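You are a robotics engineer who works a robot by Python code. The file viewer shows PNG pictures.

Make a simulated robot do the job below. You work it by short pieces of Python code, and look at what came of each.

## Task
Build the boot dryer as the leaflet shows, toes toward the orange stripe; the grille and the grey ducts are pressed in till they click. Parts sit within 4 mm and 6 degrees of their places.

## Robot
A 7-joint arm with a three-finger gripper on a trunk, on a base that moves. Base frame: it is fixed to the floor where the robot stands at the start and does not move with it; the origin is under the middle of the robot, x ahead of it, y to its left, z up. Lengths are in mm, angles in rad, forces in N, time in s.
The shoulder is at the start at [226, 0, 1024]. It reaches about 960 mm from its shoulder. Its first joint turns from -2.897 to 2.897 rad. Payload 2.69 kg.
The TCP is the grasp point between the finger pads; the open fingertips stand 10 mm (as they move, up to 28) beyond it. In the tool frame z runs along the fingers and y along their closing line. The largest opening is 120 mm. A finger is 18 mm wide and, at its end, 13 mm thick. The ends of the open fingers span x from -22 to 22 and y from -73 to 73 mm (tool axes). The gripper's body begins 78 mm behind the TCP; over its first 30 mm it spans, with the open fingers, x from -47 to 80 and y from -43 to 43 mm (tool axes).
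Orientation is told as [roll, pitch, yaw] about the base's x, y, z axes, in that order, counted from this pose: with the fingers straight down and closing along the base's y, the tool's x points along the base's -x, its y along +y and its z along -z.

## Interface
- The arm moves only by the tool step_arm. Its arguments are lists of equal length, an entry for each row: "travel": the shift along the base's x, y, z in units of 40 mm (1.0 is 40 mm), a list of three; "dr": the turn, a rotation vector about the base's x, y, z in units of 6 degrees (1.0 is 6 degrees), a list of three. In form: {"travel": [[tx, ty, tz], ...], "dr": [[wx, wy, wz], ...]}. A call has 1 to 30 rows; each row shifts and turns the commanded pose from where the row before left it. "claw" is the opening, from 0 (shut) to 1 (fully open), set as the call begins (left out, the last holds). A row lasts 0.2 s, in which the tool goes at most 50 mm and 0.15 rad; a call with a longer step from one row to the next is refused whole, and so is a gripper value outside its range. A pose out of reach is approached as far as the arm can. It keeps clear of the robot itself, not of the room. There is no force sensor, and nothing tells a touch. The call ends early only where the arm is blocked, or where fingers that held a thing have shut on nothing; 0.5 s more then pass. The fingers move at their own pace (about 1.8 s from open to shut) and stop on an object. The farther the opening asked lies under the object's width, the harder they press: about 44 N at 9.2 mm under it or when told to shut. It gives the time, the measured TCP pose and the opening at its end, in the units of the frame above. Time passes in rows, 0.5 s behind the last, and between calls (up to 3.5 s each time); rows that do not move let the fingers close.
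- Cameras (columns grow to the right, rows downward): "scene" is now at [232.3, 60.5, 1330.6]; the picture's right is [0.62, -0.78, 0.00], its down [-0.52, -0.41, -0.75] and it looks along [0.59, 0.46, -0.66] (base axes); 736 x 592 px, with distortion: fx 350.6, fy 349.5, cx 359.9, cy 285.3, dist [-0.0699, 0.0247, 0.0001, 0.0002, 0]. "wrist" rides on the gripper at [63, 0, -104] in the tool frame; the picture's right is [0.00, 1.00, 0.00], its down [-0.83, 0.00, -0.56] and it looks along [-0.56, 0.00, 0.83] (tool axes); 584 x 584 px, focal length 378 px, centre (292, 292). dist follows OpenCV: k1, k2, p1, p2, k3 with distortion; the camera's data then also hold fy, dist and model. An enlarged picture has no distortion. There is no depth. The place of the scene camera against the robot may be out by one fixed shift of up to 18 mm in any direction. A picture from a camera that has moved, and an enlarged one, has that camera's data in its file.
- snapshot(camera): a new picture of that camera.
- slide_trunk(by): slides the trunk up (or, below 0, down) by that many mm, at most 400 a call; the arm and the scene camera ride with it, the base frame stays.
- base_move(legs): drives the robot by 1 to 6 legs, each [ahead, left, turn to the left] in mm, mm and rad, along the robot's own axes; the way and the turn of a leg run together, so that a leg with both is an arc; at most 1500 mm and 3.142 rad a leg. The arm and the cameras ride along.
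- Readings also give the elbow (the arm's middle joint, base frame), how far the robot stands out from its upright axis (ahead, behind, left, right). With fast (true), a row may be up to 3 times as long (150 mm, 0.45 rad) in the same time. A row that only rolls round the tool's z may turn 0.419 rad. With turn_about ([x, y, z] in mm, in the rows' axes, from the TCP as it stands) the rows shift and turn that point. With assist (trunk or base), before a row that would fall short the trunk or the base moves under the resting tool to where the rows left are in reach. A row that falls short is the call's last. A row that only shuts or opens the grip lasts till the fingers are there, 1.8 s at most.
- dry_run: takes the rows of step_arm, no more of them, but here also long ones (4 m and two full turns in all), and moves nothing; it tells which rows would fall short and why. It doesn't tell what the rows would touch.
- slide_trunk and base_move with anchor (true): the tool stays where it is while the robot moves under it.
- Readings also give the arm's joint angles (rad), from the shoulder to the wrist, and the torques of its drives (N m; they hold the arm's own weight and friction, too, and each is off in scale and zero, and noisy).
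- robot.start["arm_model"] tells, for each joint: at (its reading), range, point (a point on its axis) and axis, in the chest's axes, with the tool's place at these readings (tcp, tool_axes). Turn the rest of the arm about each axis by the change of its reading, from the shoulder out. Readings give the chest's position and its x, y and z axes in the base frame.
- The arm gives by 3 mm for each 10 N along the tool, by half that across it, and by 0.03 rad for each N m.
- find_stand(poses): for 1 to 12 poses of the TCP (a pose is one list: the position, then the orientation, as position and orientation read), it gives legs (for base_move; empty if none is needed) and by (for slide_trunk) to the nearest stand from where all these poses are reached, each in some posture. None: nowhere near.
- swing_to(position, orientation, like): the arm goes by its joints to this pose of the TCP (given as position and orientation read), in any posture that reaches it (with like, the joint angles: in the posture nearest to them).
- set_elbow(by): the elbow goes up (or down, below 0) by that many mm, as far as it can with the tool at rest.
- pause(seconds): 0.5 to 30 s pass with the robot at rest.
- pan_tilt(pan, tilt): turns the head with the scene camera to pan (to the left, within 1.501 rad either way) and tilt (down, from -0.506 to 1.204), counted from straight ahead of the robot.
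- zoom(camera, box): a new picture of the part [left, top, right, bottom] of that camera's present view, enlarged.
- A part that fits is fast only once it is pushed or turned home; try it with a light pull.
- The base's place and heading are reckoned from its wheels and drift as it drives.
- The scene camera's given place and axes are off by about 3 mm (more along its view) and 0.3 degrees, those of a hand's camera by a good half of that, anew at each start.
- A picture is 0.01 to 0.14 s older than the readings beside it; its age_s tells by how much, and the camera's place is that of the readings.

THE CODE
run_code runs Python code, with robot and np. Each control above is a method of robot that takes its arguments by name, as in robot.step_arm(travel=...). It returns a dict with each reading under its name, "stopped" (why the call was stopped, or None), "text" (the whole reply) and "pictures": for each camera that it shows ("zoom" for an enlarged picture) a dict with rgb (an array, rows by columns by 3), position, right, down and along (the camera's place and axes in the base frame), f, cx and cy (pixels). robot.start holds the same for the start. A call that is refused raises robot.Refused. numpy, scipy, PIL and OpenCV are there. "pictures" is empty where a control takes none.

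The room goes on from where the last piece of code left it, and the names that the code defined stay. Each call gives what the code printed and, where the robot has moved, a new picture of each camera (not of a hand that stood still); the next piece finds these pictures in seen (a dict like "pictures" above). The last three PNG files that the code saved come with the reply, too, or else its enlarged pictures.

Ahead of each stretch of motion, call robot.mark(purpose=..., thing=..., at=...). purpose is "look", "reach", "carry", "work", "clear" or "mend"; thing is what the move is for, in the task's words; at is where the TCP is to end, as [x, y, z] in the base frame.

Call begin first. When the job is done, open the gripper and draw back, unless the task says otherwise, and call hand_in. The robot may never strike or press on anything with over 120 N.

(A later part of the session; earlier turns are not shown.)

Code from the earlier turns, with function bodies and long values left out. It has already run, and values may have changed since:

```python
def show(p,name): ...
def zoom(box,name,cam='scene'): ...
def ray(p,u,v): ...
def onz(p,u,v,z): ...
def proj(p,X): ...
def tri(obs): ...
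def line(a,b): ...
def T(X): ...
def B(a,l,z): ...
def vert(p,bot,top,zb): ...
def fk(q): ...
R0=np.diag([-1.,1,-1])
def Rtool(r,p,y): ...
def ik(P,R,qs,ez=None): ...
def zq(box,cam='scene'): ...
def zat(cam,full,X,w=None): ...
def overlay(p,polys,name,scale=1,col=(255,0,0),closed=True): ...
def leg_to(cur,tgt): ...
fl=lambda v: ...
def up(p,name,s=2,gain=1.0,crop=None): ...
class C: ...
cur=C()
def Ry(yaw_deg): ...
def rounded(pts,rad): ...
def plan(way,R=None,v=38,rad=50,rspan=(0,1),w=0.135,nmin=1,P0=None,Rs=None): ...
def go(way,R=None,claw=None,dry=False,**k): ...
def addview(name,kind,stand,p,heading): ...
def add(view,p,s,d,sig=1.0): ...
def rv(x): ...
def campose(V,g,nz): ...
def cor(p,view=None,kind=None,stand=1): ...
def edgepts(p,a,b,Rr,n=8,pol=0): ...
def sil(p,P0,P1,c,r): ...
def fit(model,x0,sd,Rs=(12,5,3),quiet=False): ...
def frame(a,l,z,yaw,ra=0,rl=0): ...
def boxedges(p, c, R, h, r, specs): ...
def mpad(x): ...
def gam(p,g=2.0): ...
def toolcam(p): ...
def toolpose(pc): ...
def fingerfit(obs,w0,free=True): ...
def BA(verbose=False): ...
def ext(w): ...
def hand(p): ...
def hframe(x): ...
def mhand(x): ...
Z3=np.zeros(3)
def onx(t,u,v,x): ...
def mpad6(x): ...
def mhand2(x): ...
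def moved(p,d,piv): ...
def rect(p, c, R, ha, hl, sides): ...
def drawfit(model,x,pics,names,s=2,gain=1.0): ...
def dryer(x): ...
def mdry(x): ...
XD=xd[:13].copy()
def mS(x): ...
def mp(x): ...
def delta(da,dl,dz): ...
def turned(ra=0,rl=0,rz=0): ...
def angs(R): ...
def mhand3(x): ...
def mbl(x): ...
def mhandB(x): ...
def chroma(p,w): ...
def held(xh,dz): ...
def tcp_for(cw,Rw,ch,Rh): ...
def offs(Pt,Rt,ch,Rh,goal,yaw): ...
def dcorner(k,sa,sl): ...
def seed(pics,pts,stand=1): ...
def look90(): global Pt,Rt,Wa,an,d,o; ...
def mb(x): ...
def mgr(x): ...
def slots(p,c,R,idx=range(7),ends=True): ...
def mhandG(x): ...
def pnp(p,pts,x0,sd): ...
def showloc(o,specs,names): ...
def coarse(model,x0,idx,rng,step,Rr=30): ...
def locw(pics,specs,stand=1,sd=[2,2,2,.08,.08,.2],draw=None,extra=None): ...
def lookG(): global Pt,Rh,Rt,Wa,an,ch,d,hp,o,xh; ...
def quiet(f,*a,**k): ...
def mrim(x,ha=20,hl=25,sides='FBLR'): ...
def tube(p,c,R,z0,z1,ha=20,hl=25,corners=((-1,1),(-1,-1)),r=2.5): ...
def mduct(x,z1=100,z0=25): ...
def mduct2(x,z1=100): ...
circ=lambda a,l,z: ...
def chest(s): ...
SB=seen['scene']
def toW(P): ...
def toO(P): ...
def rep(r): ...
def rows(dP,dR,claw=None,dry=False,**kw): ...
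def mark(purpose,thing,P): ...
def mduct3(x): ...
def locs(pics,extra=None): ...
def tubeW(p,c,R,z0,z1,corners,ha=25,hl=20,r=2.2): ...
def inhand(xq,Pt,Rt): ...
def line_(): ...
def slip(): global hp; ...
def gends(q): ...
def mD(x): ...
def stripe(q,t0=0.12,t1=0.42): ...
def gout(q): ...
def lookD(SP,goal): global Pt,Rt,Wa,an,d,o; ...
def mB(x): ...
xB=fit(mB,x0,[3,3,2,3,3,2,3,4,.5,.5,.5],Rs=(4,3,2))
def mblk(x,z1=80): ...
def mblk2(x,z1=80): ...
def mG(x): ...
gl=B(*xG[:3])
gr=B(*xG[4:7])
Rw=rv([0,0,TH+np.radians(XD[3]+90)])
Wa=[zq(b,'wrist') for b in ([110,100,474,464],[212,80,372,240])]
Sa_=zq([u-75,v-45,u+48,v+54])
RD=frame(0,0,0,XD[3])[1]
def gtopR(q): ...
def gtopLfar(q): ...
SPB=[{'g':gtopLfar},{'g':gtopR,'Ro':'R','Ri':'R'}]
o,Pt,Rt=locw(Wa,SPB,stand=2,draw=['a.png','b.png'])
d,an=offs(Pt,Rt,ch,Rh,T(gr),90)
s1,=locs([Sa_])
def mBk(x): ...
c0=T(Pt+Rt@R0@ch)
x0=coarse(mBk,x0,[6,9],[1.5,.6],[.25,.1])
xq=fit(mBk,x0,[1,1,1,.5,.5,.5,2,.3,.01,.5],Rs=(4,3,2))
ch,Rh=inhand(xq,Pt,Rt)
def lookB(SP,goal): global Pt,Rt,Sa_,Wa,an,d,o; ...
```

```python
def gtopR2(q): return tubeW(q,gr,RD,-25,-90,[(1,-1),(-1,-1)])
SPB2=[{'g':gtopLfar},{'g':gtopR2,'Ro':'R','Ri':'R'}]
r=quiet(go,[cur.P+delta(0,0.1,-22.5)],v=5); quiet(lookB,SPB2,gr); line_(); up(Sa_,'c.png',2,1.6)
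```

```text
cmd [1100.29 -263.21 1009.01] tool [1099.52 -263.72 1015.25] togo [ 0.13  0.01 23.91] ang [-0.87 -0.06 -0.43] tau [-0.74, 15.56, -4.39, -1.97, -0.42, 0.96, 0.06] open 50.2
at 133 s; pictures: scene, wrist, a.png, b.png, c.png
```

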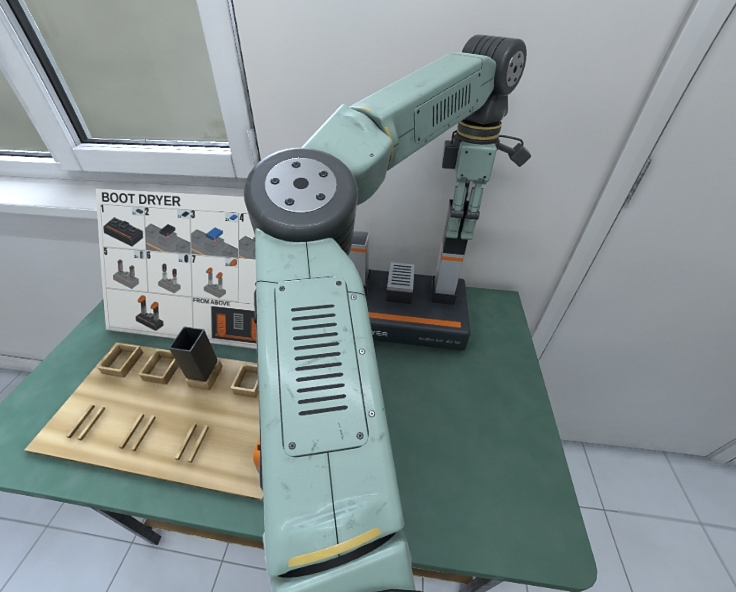

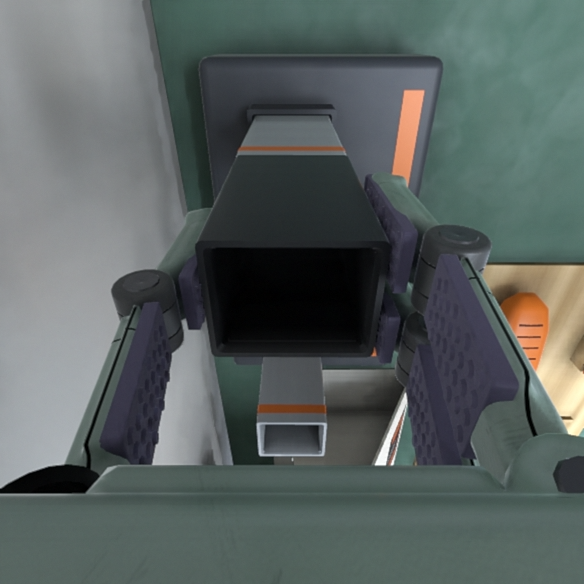

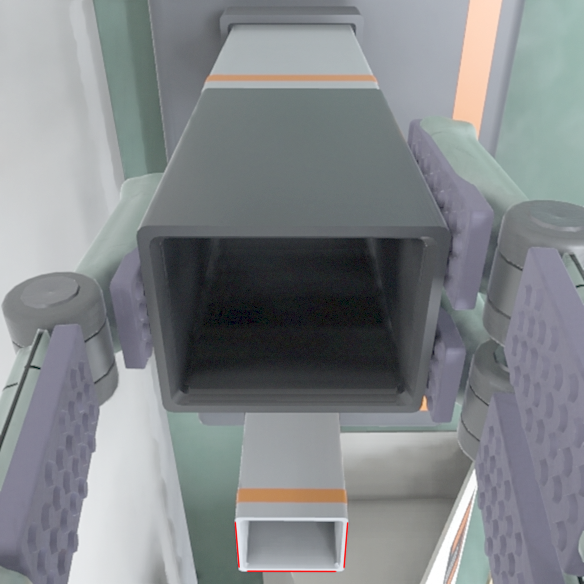

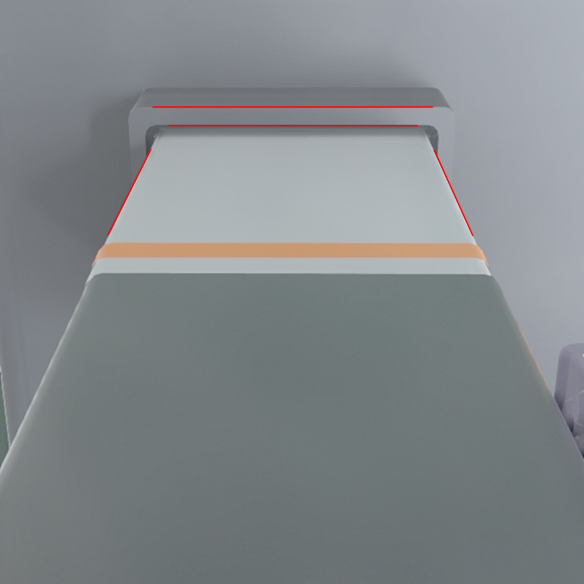

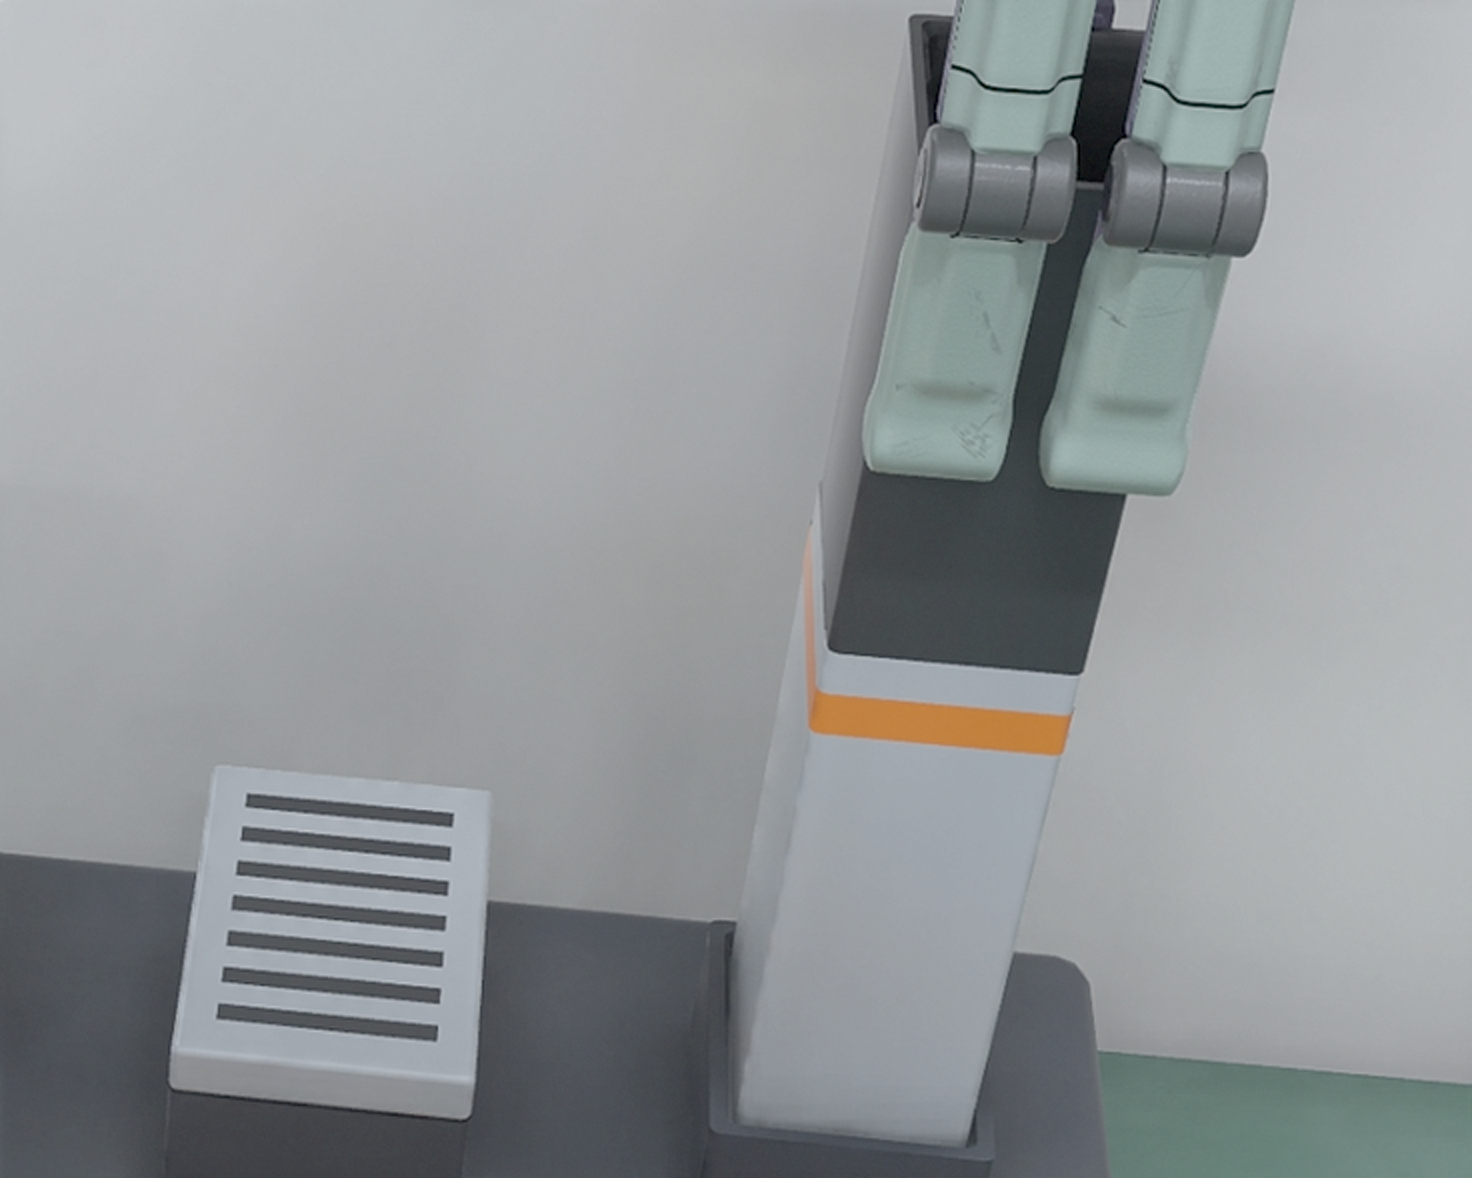

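```python
WRt=zq([450,250,584,384],'wrist'); WRt_c=dict(WRt); WRt_pose=(Pt.copy(),Rt.copy()); WRt_o=o[0]
p0=T(cur.P)+[0,0,5]
tgt=B(xB[0]+1.0,xB[1]+1.5,xB[6]+42)
way=[B(p0[0],p0[1],1092),B(910,-60,1040),B(xB[0]-5,70,985),B(xB[0]+1,xB[1]+1.5,955),tgt]
R1=Ry(90-0.85-0.35)
dP,dR,Ps=plan(way,R1,rad=28,P0=B(*p0)); print(np.array([T(p) for p in Ps])); rows(dP,dR,dry=True)
mark('clear','black duct',B(p0[0],p0[1],1085))
r=quiet(rows,[delta(0,0,2.5)]*2,[Z3]*2)
r=quiet(rows,[Z3],[Z3],claw=68); assert cur.st['opening']>63
mark('reach','black duct',B(xB[0],xB[1],xB[6]-14))
r=go(way,R1,rad=28)
w=zq([150,90,440,380],'wrist'); hp=gam(hand(w),2.2)
x0=coarse(mblk,[0,0,-43.5,0,0,0,85.3],[0,1,2],[4,4,4],[.3,.3,.5])
xh=fit(mblk,x0,[3,3,3,2,.3,.3,1],Rs=(3,2)); drawfit(mblk,xh,[hp],['a.png'],1)
SE_R=zq([375,185,498,284]); SE_R2=zq([375,205,498,304]); up(SE_R2,'b.png',2,1.5)
```

```text
[[1100.29 -263.21 1014.01]
 [1100.29 -263.21 1023.42]
 [1100.29 -263.21 1042.24]
 [1099.99 -262.89 1070.45]
 [1080.81 -242.41 1086.68]
 [1055.52 -215.4  1079.77]
 [1030.24 -188.4  1072.86]
 [1004.95 -161.4  1065.95]
 [ 979.66 -134.39 1059.04]
 [ 954.38 -107.39 1052.13]
 [ 929.09  -80.39 1045.22]
 [ 907.66  -51.06 1035.86]
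 [ 893.85  -18.72 1022.54]
 [ 881.09   13.89 1008.74]
 [ 868.34   46.5   994.95]
 [ 860.72   80.99  982.35]
 [ 861.69  117.18  972.17]
 [ 863.67  153.44  962.29]
 [ 864.88  175.78  946.37]
 [ 865.13  180.23  928.29]
 [ 865.13  180.27  918.88]]
20 every row is in reach
t 139.4 stopped None | T [867.76 178.33 918.2 ] cmd [865.13 180.27 918.88] rot err(deg) [0.   0.06 0.11] open 68.2 
 q [-1.621, 1.77, 1.419, 1.655, 1.358, 1.703, 1.524] tau [-0.51, 16.52, -9.03, -2.56, 0.18, -0.03, 0.0] elbow [ 514.9   164.18 1102.  ] chest z 1023.7
x [ -0.22   2.62 -42.81   0.07  -0.02   0.01  85.37] 
 edges [(8, -0.0), (8, -0.0), (8, 0.6), (8, -0.4), (8, -0.0), (8, 0.2), (7, -0.7), (8, 0.1), (8, -0.0), (8, -0.2), (8, -0.0)]
at 139 s; pictures: scene, wrist, a.png, b.png
```

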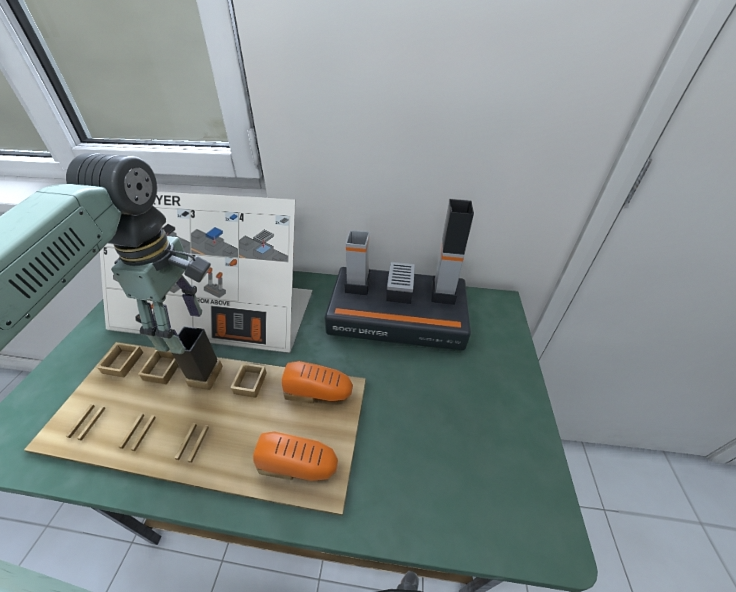

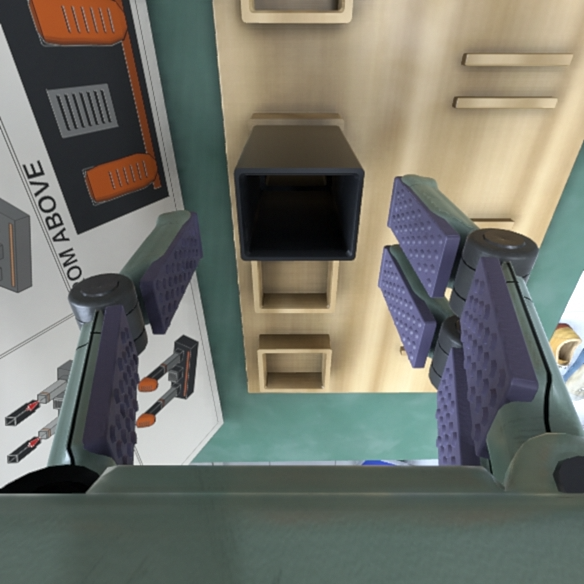

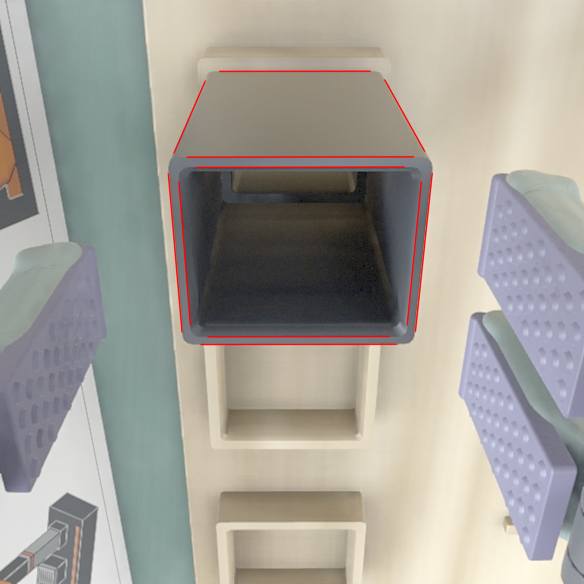

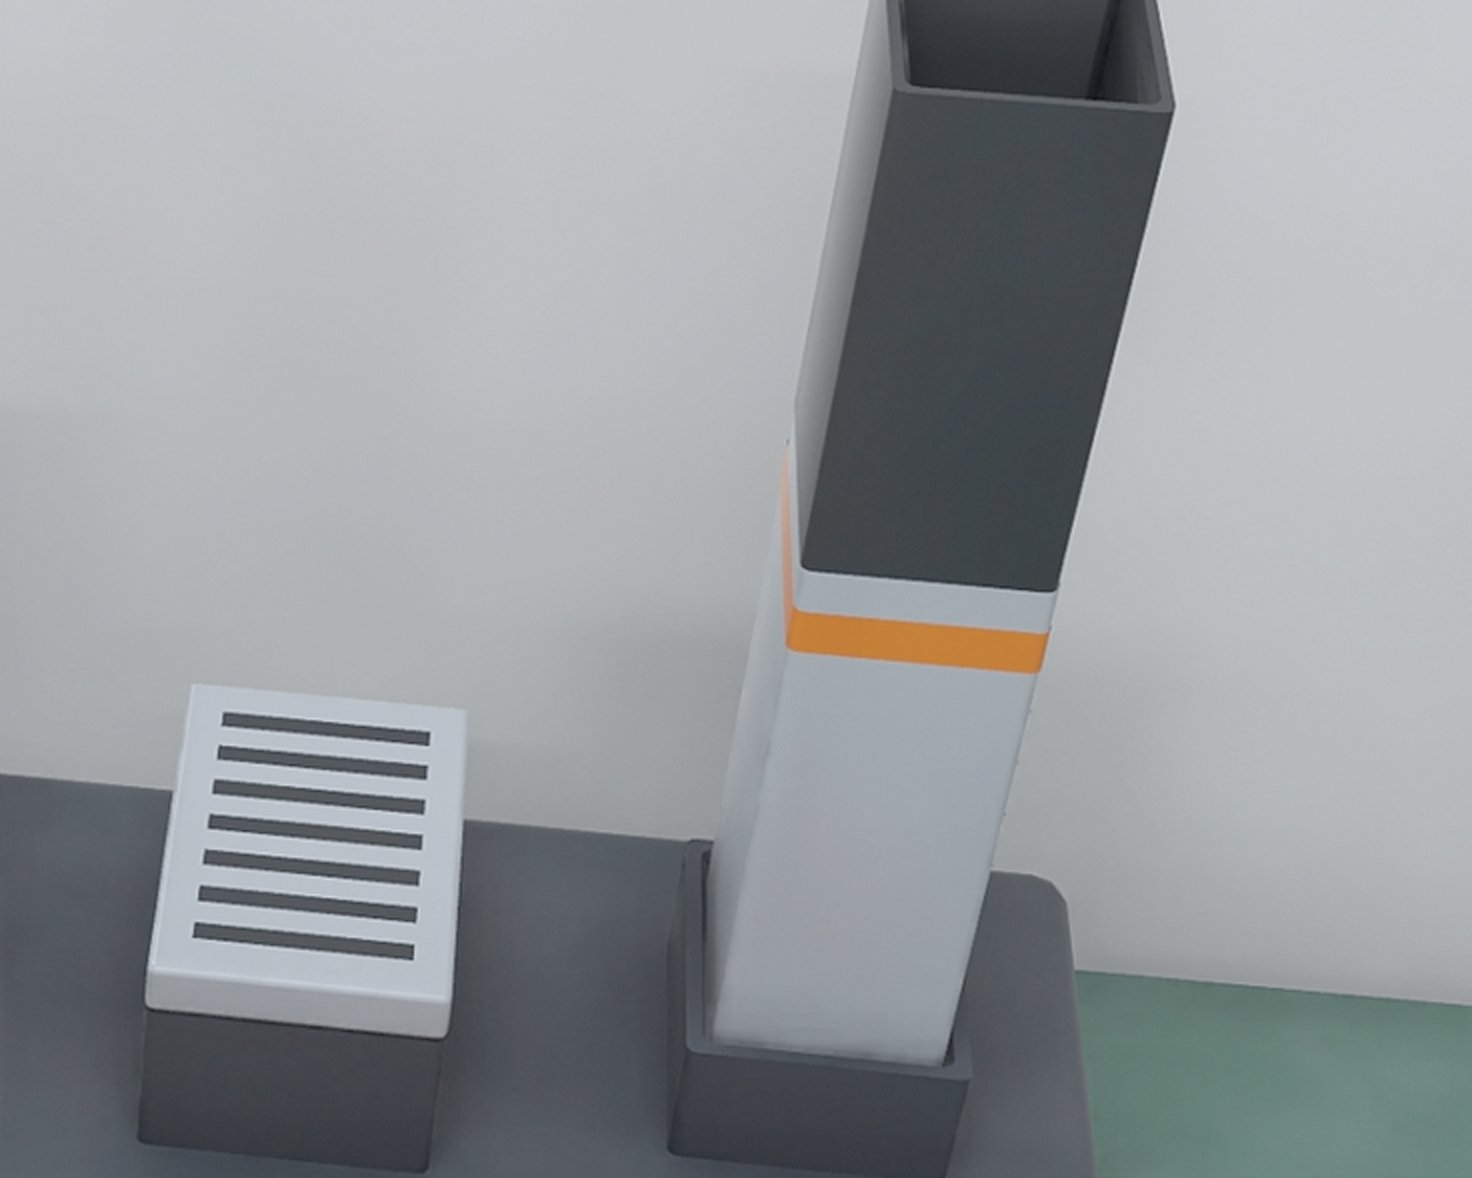

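```python
RH=cur.R@R0
tgt=cur.P+RH@np.array([xh[0]+0.8,xh[1]*0.55,0])+[0,0,xh[2]-15]
mark('reach','black duct',tgt)
r=go([tgt],v=20)
def seeblk():
    global hp,xh
    w=zq([110,100,474,464],'wrist'); hp=gam(hand(w),2.2)
    x0=coarse(mblk2,[0,0,14,0,0,0,85.4],[0,1,2],[3,3,3],[.2,.2,.3])
    xh=fit(mblk2,x0,[3,3,3,2,1,1,.3],Rs=(4,3,2)); drawfit(mblk2,xh,[hp],['a.png'],1)
seeblk()
if abs(xh[1])<2.0:
    r=rows([RH@np.array([0,xh[1]*0.8,0])]+[Z3]*2,[Z3]*3,claw=42) if abs(xh[1])>0.7 else rows([Z3],[Z3],claw=42)
    seeblk()
```

```text
t 140.5 stopped None | T [865.6  178.67 862.7 ] cmd [863.7  180.88 861.07] rot err(deg) [0.06 0.06 0.16] open 68.2 
 q [-1.639, 1.698, 1.497, 1.703, 1.435, 1.628, 1.51] tau [-0.13, 16.68, -9.24, -2.24, 0.06, 0.04, 0.08] elbow [ 504.54  172.51 1073.6 ] chest z 1023.7
x [-0.95  0.37 14.54 -0.03 -0.08  0.15 85.36] 
 edges [(8, -0.8), (8, -0.5), (8, 0.3), (8, -0.1), (8, 1.5), (8, -0.0), (8, -0.7), (8, 0.3), (8, 0.1), (8, -0.2), (8, 0.2)]
t 141.8 stopped None | T [865.78 178.58 861.8 ] cmd [863.7  180.88 861.07] rot err(deg) [0.06 0.06 0.16] open 50.2 
 q [-1.639, 1.698, 1.496, 1.705, 1.435, 1.628, 1.508] tau [0.08, 16.37, -9.25, -1.98, -0.03, 0.03, 0.07] elbow [ 504.54  172.51 1073.6 ] chest z 1023.7
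x [-1.24  0.2  14.67 -0.05 -0.15 -0.   85.37] 
 edges [(8, 0.2), (8, -0.6), (3, -1.4), (4, -0.1), 0, (8, -0.2), (7, -0.2), (8, 0.3), (8, 0.0), (8, -0.2), (8, 0.1)]
at 142 s; pictures: scene, wrist, a.png
```

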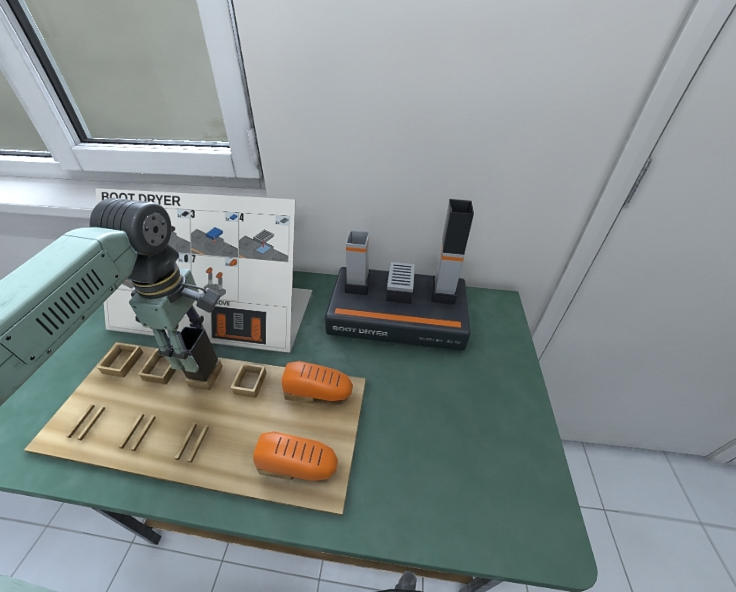

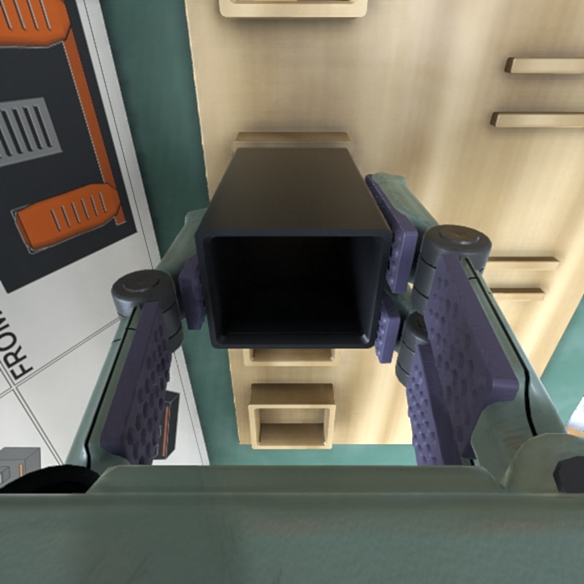

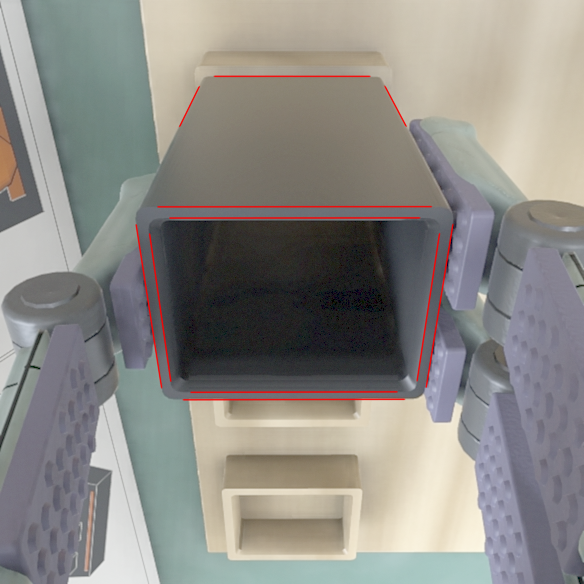

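```python
LB=108.6
ch,Rh=held(xh,-LB)
Pg,Rg=tcp_for(gl+[0,0,13],Rw,ch,Rh); print(T(Pg),angs(Rg@R0))
Pg2=Pg+delta(1.0,0.5,0); Rg2=rv([0,0,np.radians(-0.5)])@Rg
p0=T(cur.P)
way=[B(p0[0]+2,p0[1]-3,p0[2]+95),B(895,-65,1040),Pg2+delta(0,0,24),Pg2]
go(way,Rg2,dry=True,rad=45)
print(np.array([T(p) for p in plan(way,Rg2,rad=45)[2]]))
mark('carry','black duct',Pg-[0,0,13+24])
r=go(way,Rg2,rad=45)
Wa=[zq(b,'wrist') for b in ([110,100,474,464],[212,80,372,240],[170,0,510,340])]
up(Wa[1],'a.png',1,1.8); up(Wa[2],'b.png',1,1.8)
u,v=proj(SB,gl)[0]; Sa_=zq([u-48,v-45,u+75,v+54]); up(Sa_,'c.png',2,1.8)
```

```text
[1102.57  -77.01 1052.94] [89.42  0.15  0.  ]
18 every row is in reach
[[ 863.7   180.88  861.07]
 [ 863.89  180.59  870.26]
 [ 864.28  180.01  888.66]
 [ 864.88  178.98  916.23]
 [ 866.91  166.36  950.17]
 [ 870.7   136.4   970.38]
 [ 874.87  101.85  982.34]
 [ 879.04   67.28  994.29]
 [ 883.21   32.72 1006.23]
 [ 887.38   -1.85 1018.18]
 [ 892.88  -36.12 1030.24]
 [ 914.94  -61.76 1042.11]
 [ 950.09  -68.04 1049.76]
 [ 986.28  -70.04 1056.16]
 [1022.47  -72.04 1062.57]
 [1058.66  -74.03 1068.98]
 [1086.07  -75.55 1070.49]
 [1101.48  -76.4  1061.79]
 [1103.57  -76.51 1052.94]]
t 145.8 stopped None | T [1103.88  -77.84 1055.3 ] cmd [1103.57  -76.51 1052.94] rot err(deg) [ 0.17 -0.1   0.04] open 50.2 
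 q [-0.684, 2.007, 1.532, 0.92, 1.236, 1.861, 1.29] tau [-0.51, 20.68, -6.6, -3.04, 0.01, -0.05, -0.01] elbow [ 766.5   -10.65 1174.  ] chest z 1023.8
at 146 s; pictures: scene, wrist, a.png, b.png, c.png
```

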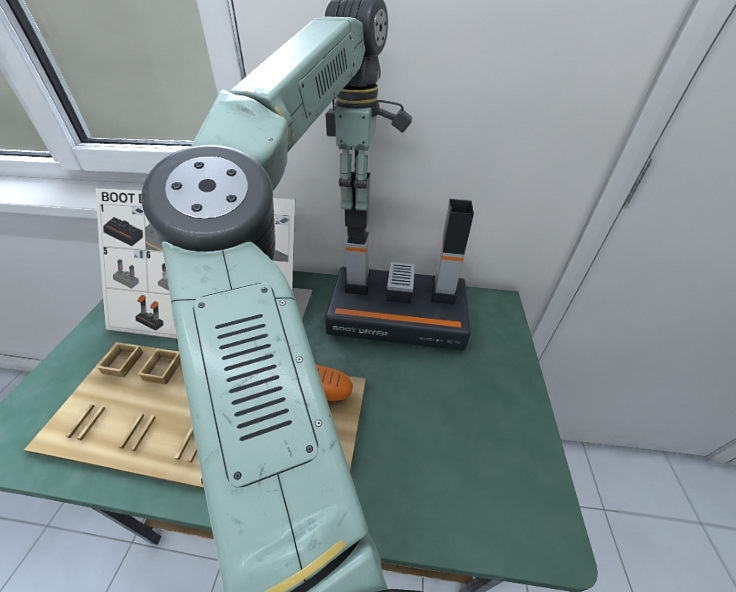

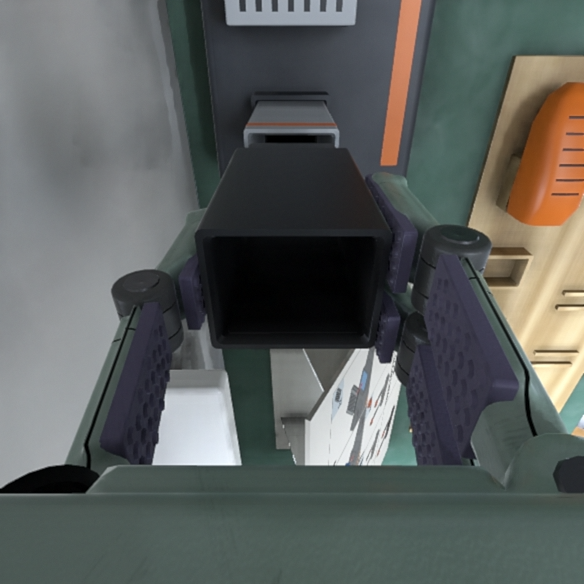

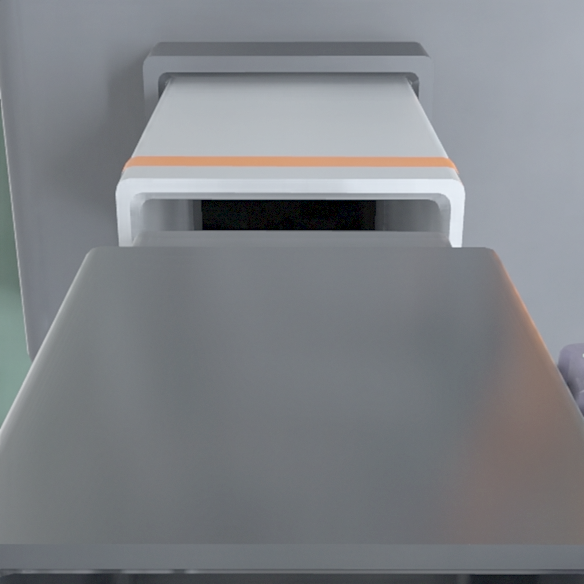

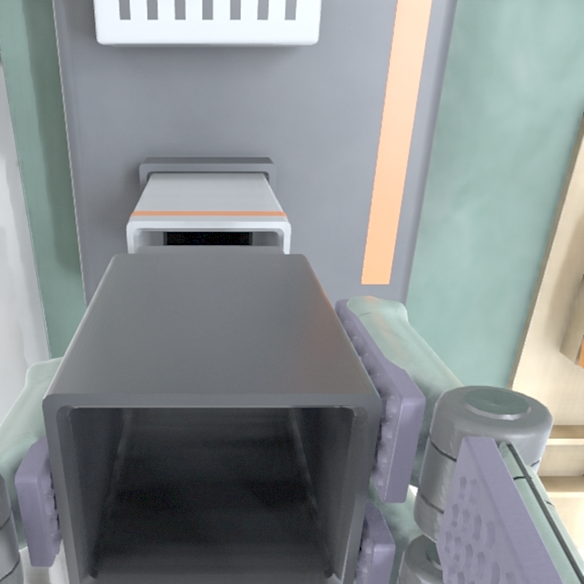

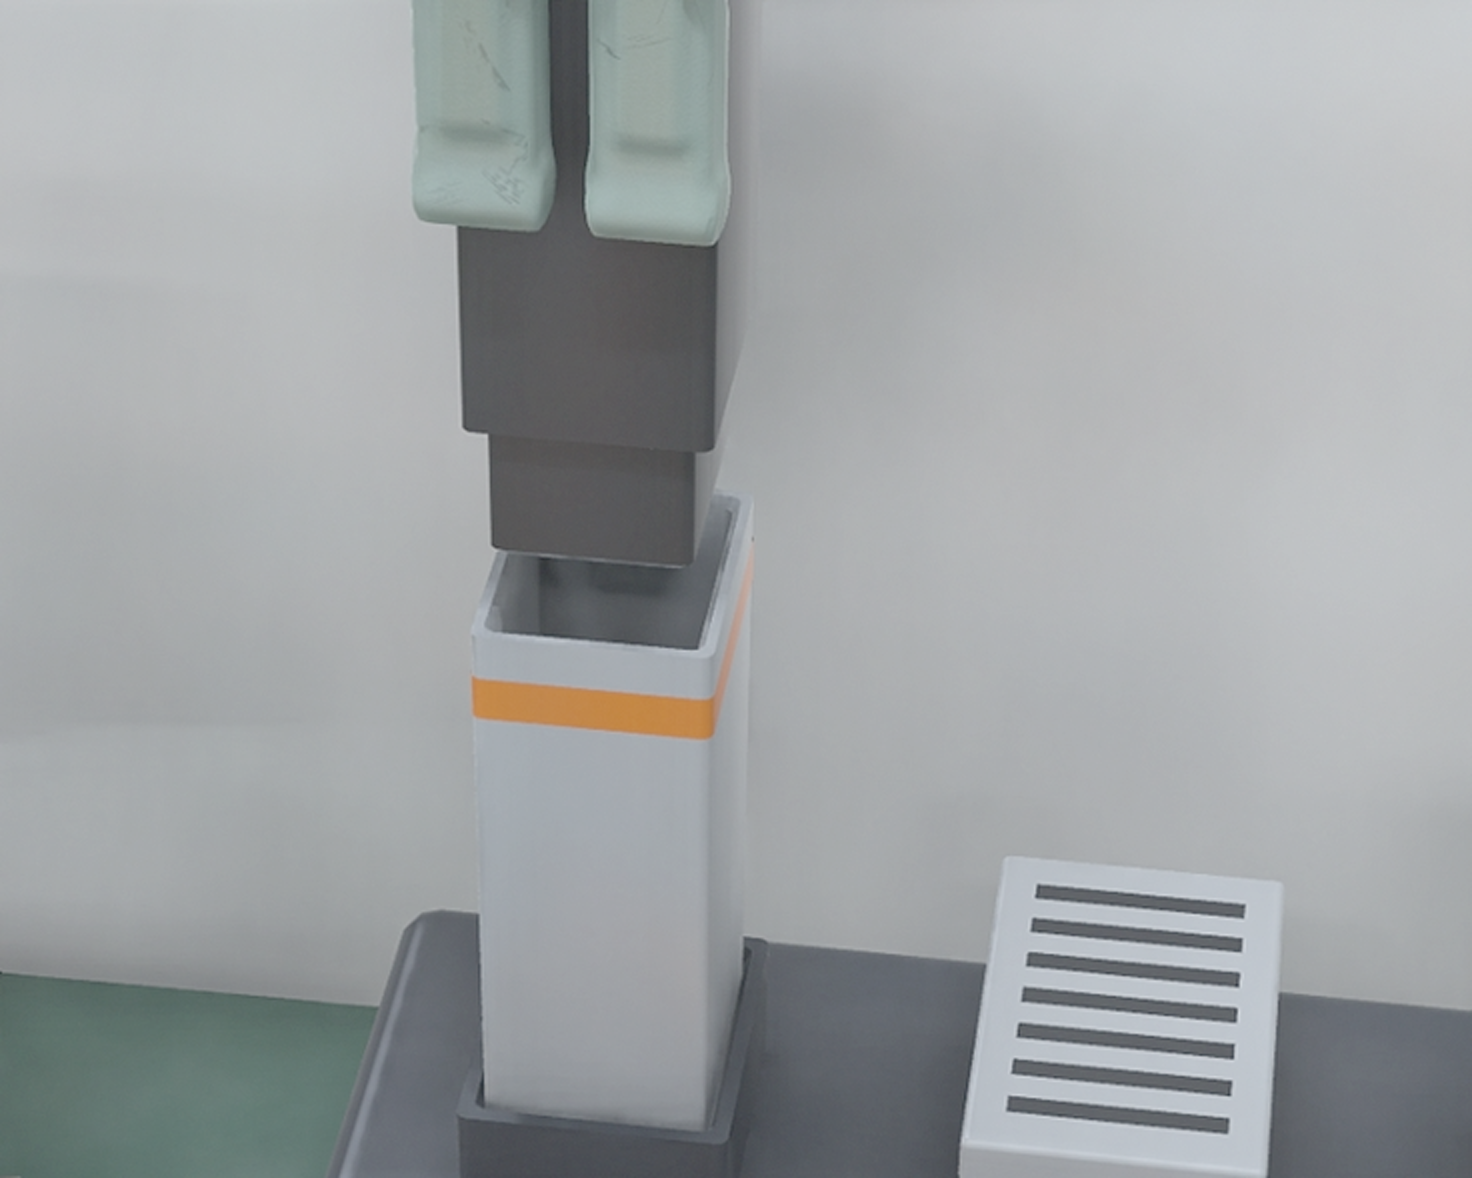

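```python
def gtopL(q): return rect(q,gl,RD,25,20,['R',('F',-.85,-.6),('B',-.85,-.6)])+rect(q,gl,RD,23.1,18.1,[('F',-.85,-.7),('B',-.85,-.7)])+tubeW(q,gl,RD,-25,-90,[(1,-1),(-1,-1)])
def gtopL2(q): return tubeW(q,gl,RD,-25,-90,[(1,-1),(-1,-1)])
SPBL=[{},{'g':gtopL,'Lo':'R','Li':'R'},{'s':lambda q:stripe(q,0.03,0.45),'g':gout}]
SPBL2=[{},{'g':gtopL2,'Lo':'R','Li':'R'},{'s':lambda q:stripe(q,0.08,0.45),'g':gout}]
o,Pt,Rt=locw(Wa,SPBL,stand=2,draw=['a.png','b.png'])
d,an=offs(Pt,Rt,ch,Rh,T(gl),90)
WLt=zq([434,60,584,260],'wrist'); WLt_o=o[0]; WLt_raw0=Wa[0]
s1,=locs([Sa_])
def mBk(x):
    c,R=frame(*x[:6]);top=c+R[:,2]*x[6];sh=top-R[:,2]*x[7];ha,hl=x[8],x[9]
    E=rect(o[0],top,R,25,20,'RL')+rect(o[0],top,R,23.1,18.1,'FB')+rect(o[1],sh,R,25,20,[('R',.8,.9),('R',-.9,-.8)])+tubeW(o[1],sh,R,3,40,[(1,-1),(-1,-1)])+rect(o[1],c,R,ha,hl,'R')
    E+=rect(s1,c,R,ha,hl,'F')+rect(s1,sh,R,25,20,'F')+tubeW(s1,sh,R,3,25,[(-1,1)])+tubeW(s1,c,R,3,18,[(-1,1)],ha,hl,1.5)
    return E
c0=T(Pt+Rt@R0@ch)
x0=np.r_[c0,an,108.6,84.6,21.7,16.58]
xq=fit(mBk,x0,[1,1,1,.5,.5,.5,.3,.3,.01,.1],Rs=(4,3,2)); drawfit(mBk,xq,[o[1],s1],['b.png','c.png'],1)
print(T(gl))
```

```text
x [-0.02 -0.58  0.58 -0.03 -0.01  0.05] 
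 edges [(8, 0.0), (8, 0.3), (8, -0.4), (8, 0.3), (8, -0.5), (8, -1.0), (8, 0.2), (8, -0.7), (8, 0.0), (8, 0.5), (8, 0.6), (8, 0.5), (8, 0.3)]
tool [1102.32  -76.51 1054.07] cmd [1103.57  -76.51 1052.94] rot [ 0.14 -0.09  0.43]
part [1102.3   -77.52  960.14] to go [  0.1   -0.73 -14.13] yaw,ra,rl [-0.7   0.14 -0.09] (dryer yaw -0.63 )
scene shift [-0.09 -0.44]
x [1102.49  -77.86  960.34   -0.81   -0.07   -0.15  108.41   84.3    21.7
   16.54] 
 edges [(8, 0.2), (8, 0.3), (7, -0.2), (8, -0.2), (8, 0.2), (8, -0.1), (8, -0.7), (8, 0.5), (8, 0.2), (7, 0.3), (8, 0.4), (8, 0.5), (8, 0.5)]
[1102.4   -78.25  946.  ]
at 146 s; pictures: a.png, b.png, c.png
```

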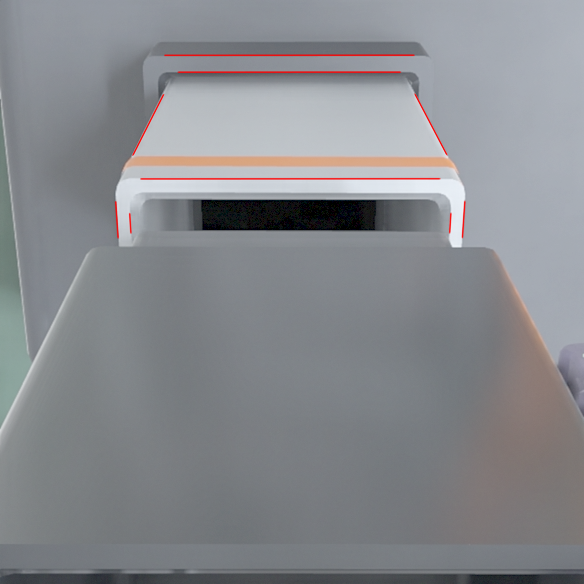

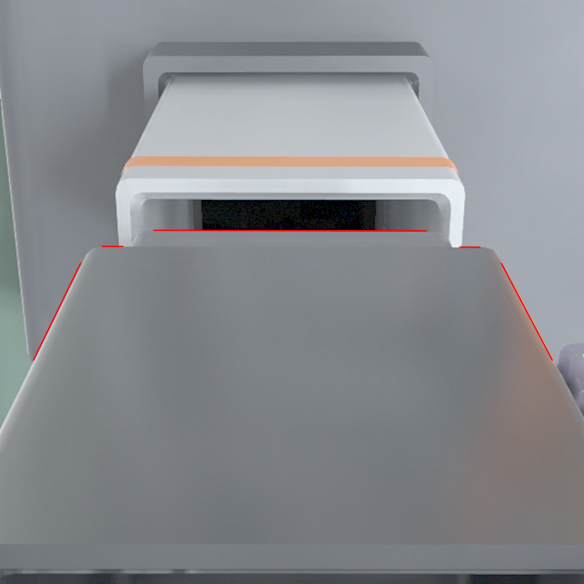

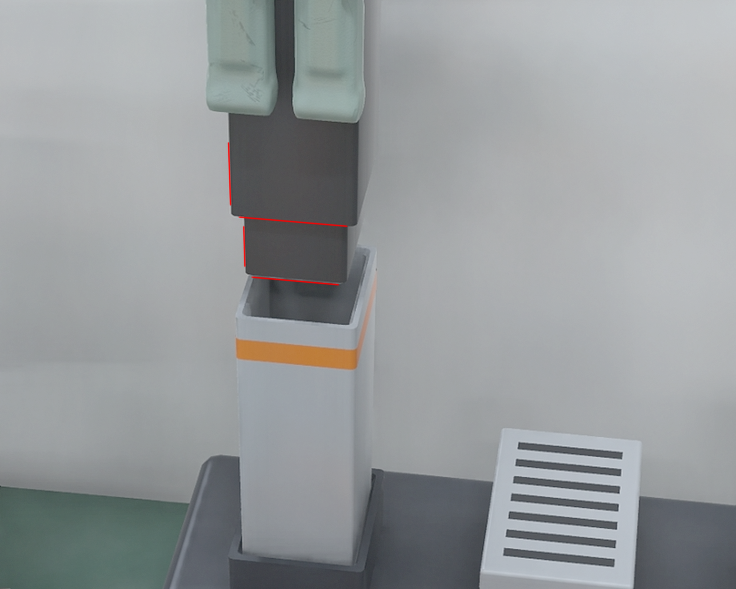

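```python
ch,Rh=inhand(xq,Pt,Rt)
r=quiet(go,[cur.P+delta(-0.9,-0.6,-12)],v=6)
quiet(lookB,SPBL,gl); line_()
if abs(d[0])<0.8 and abs(d[1])<0.8:
    r=quiet(go,[cur.P+delta(d[0]*.6,d[1]*.6,-8.5)],v=3); quiet(lookB,SPBL2,gl); line_()
```

```text
cmd [1102.67  -77.11 1040.94] tool [1101.02  -76.67 1040.79] togo [ 1.37 -0.09 -1.05] ang [-0.85 -0.15 -0.05] tau [-0.63, 20.9, -6.86, -3.17, 0.05, -0.05, 0.01] open 50.2
at 147 s; pictures: scene, wrist, a.png, b.png, c.png
```

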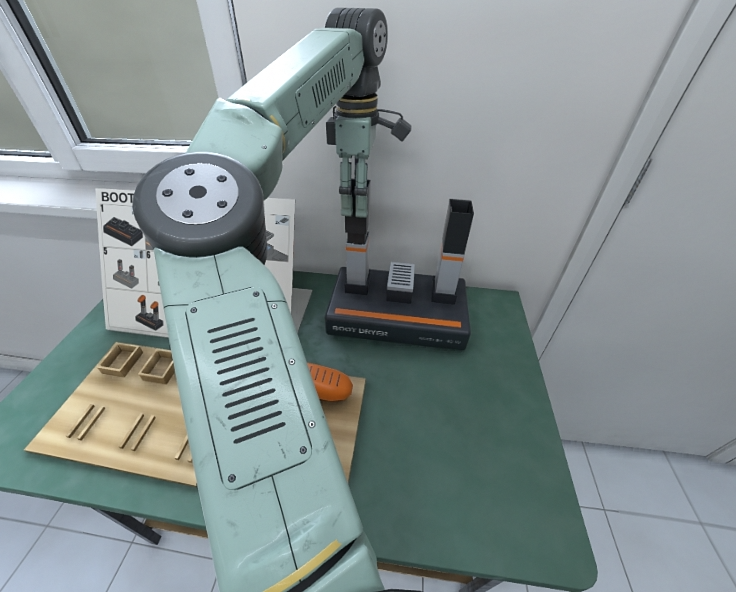

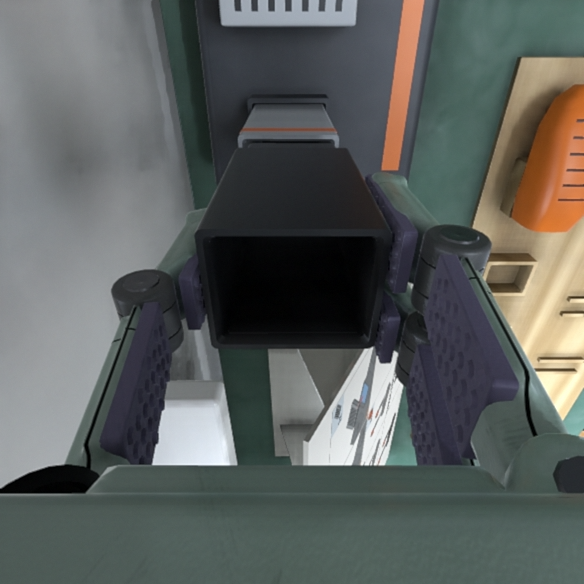

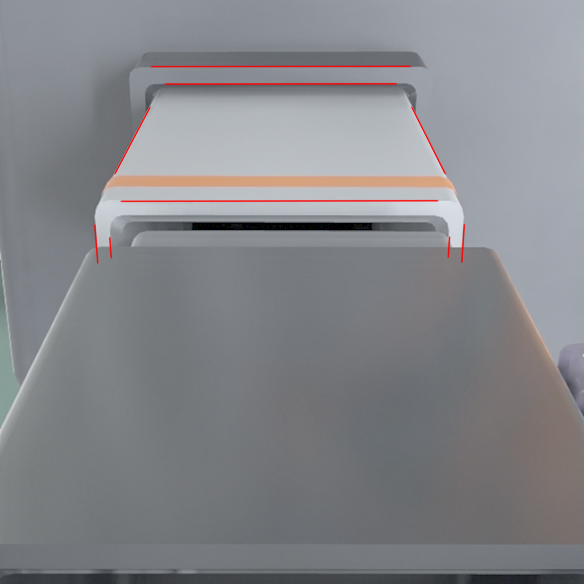

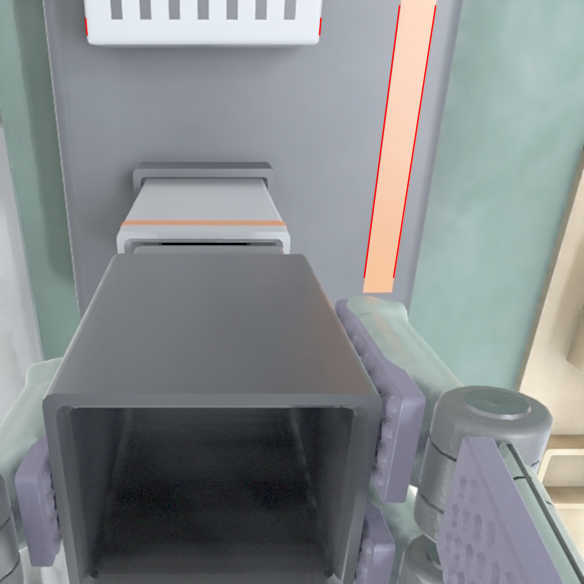

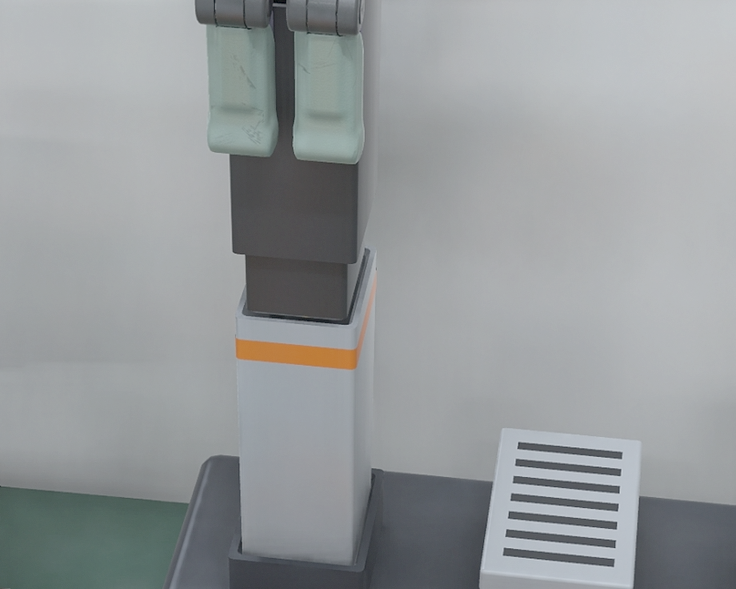

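```python
r=quiet(rows,[delta(0.7,0,0),delta(0.5,0,-0.3)],[np.radians([0,0,.05])]*2)
quiet(lookB,SPBL,gl); line_()
if abs(d[0])<0.85 and abs(d[1])<0.85:
    r=quiet(go,[cur.P+delta(d[0]*.5,d[1]*.5,-8)],v=3); quiet(lookB,SPBL2,gl); line_()
    if d[2]>5.5 and cur.st['joint torques'][1]>18.8:
        r=quiet(go,[cur.P+delta(0.3,0,-(24-d[2])-5)],v=5); quiet(lookB,SPBL2,gl); line_(); up(Sa_,'c.png',2,1.6)
```

```text
cmd [1103.87  -77.11 1040.64] tool [1102.59  -77.41 1039.86] togo [-0.27  0.62 -0.12] ang [-0.83 -0.14 -0.09] tau [0.16, 20.33, -6.41, -3.73, 0.05, 0.09, 0.07] open 50.2
cmd [1103.74  -76.81 1032.64] tool [1102.65  -77.29 1032.6 ] togo [-0.43  0.41  7.14] ang [-0.82 -0.08 -0.15] tau [-0.52, 20.38, -6.86, -3.02, 0.05, -0.07, 0.03] open 50.2
cmd [1104.04  -76.81 1010.77] tool [1102.11  -77.28 1014.6 ] togo [ 0.18  0.43 25.14] ang [-0.83 -0.1  -0.11] tau [0.51, 18.07, -5.81, -3.26, 0.15, -0.41, 0.09] open 50.2
at 151 s; pictures: scene, wrist, a.png, b.png, c.png
```

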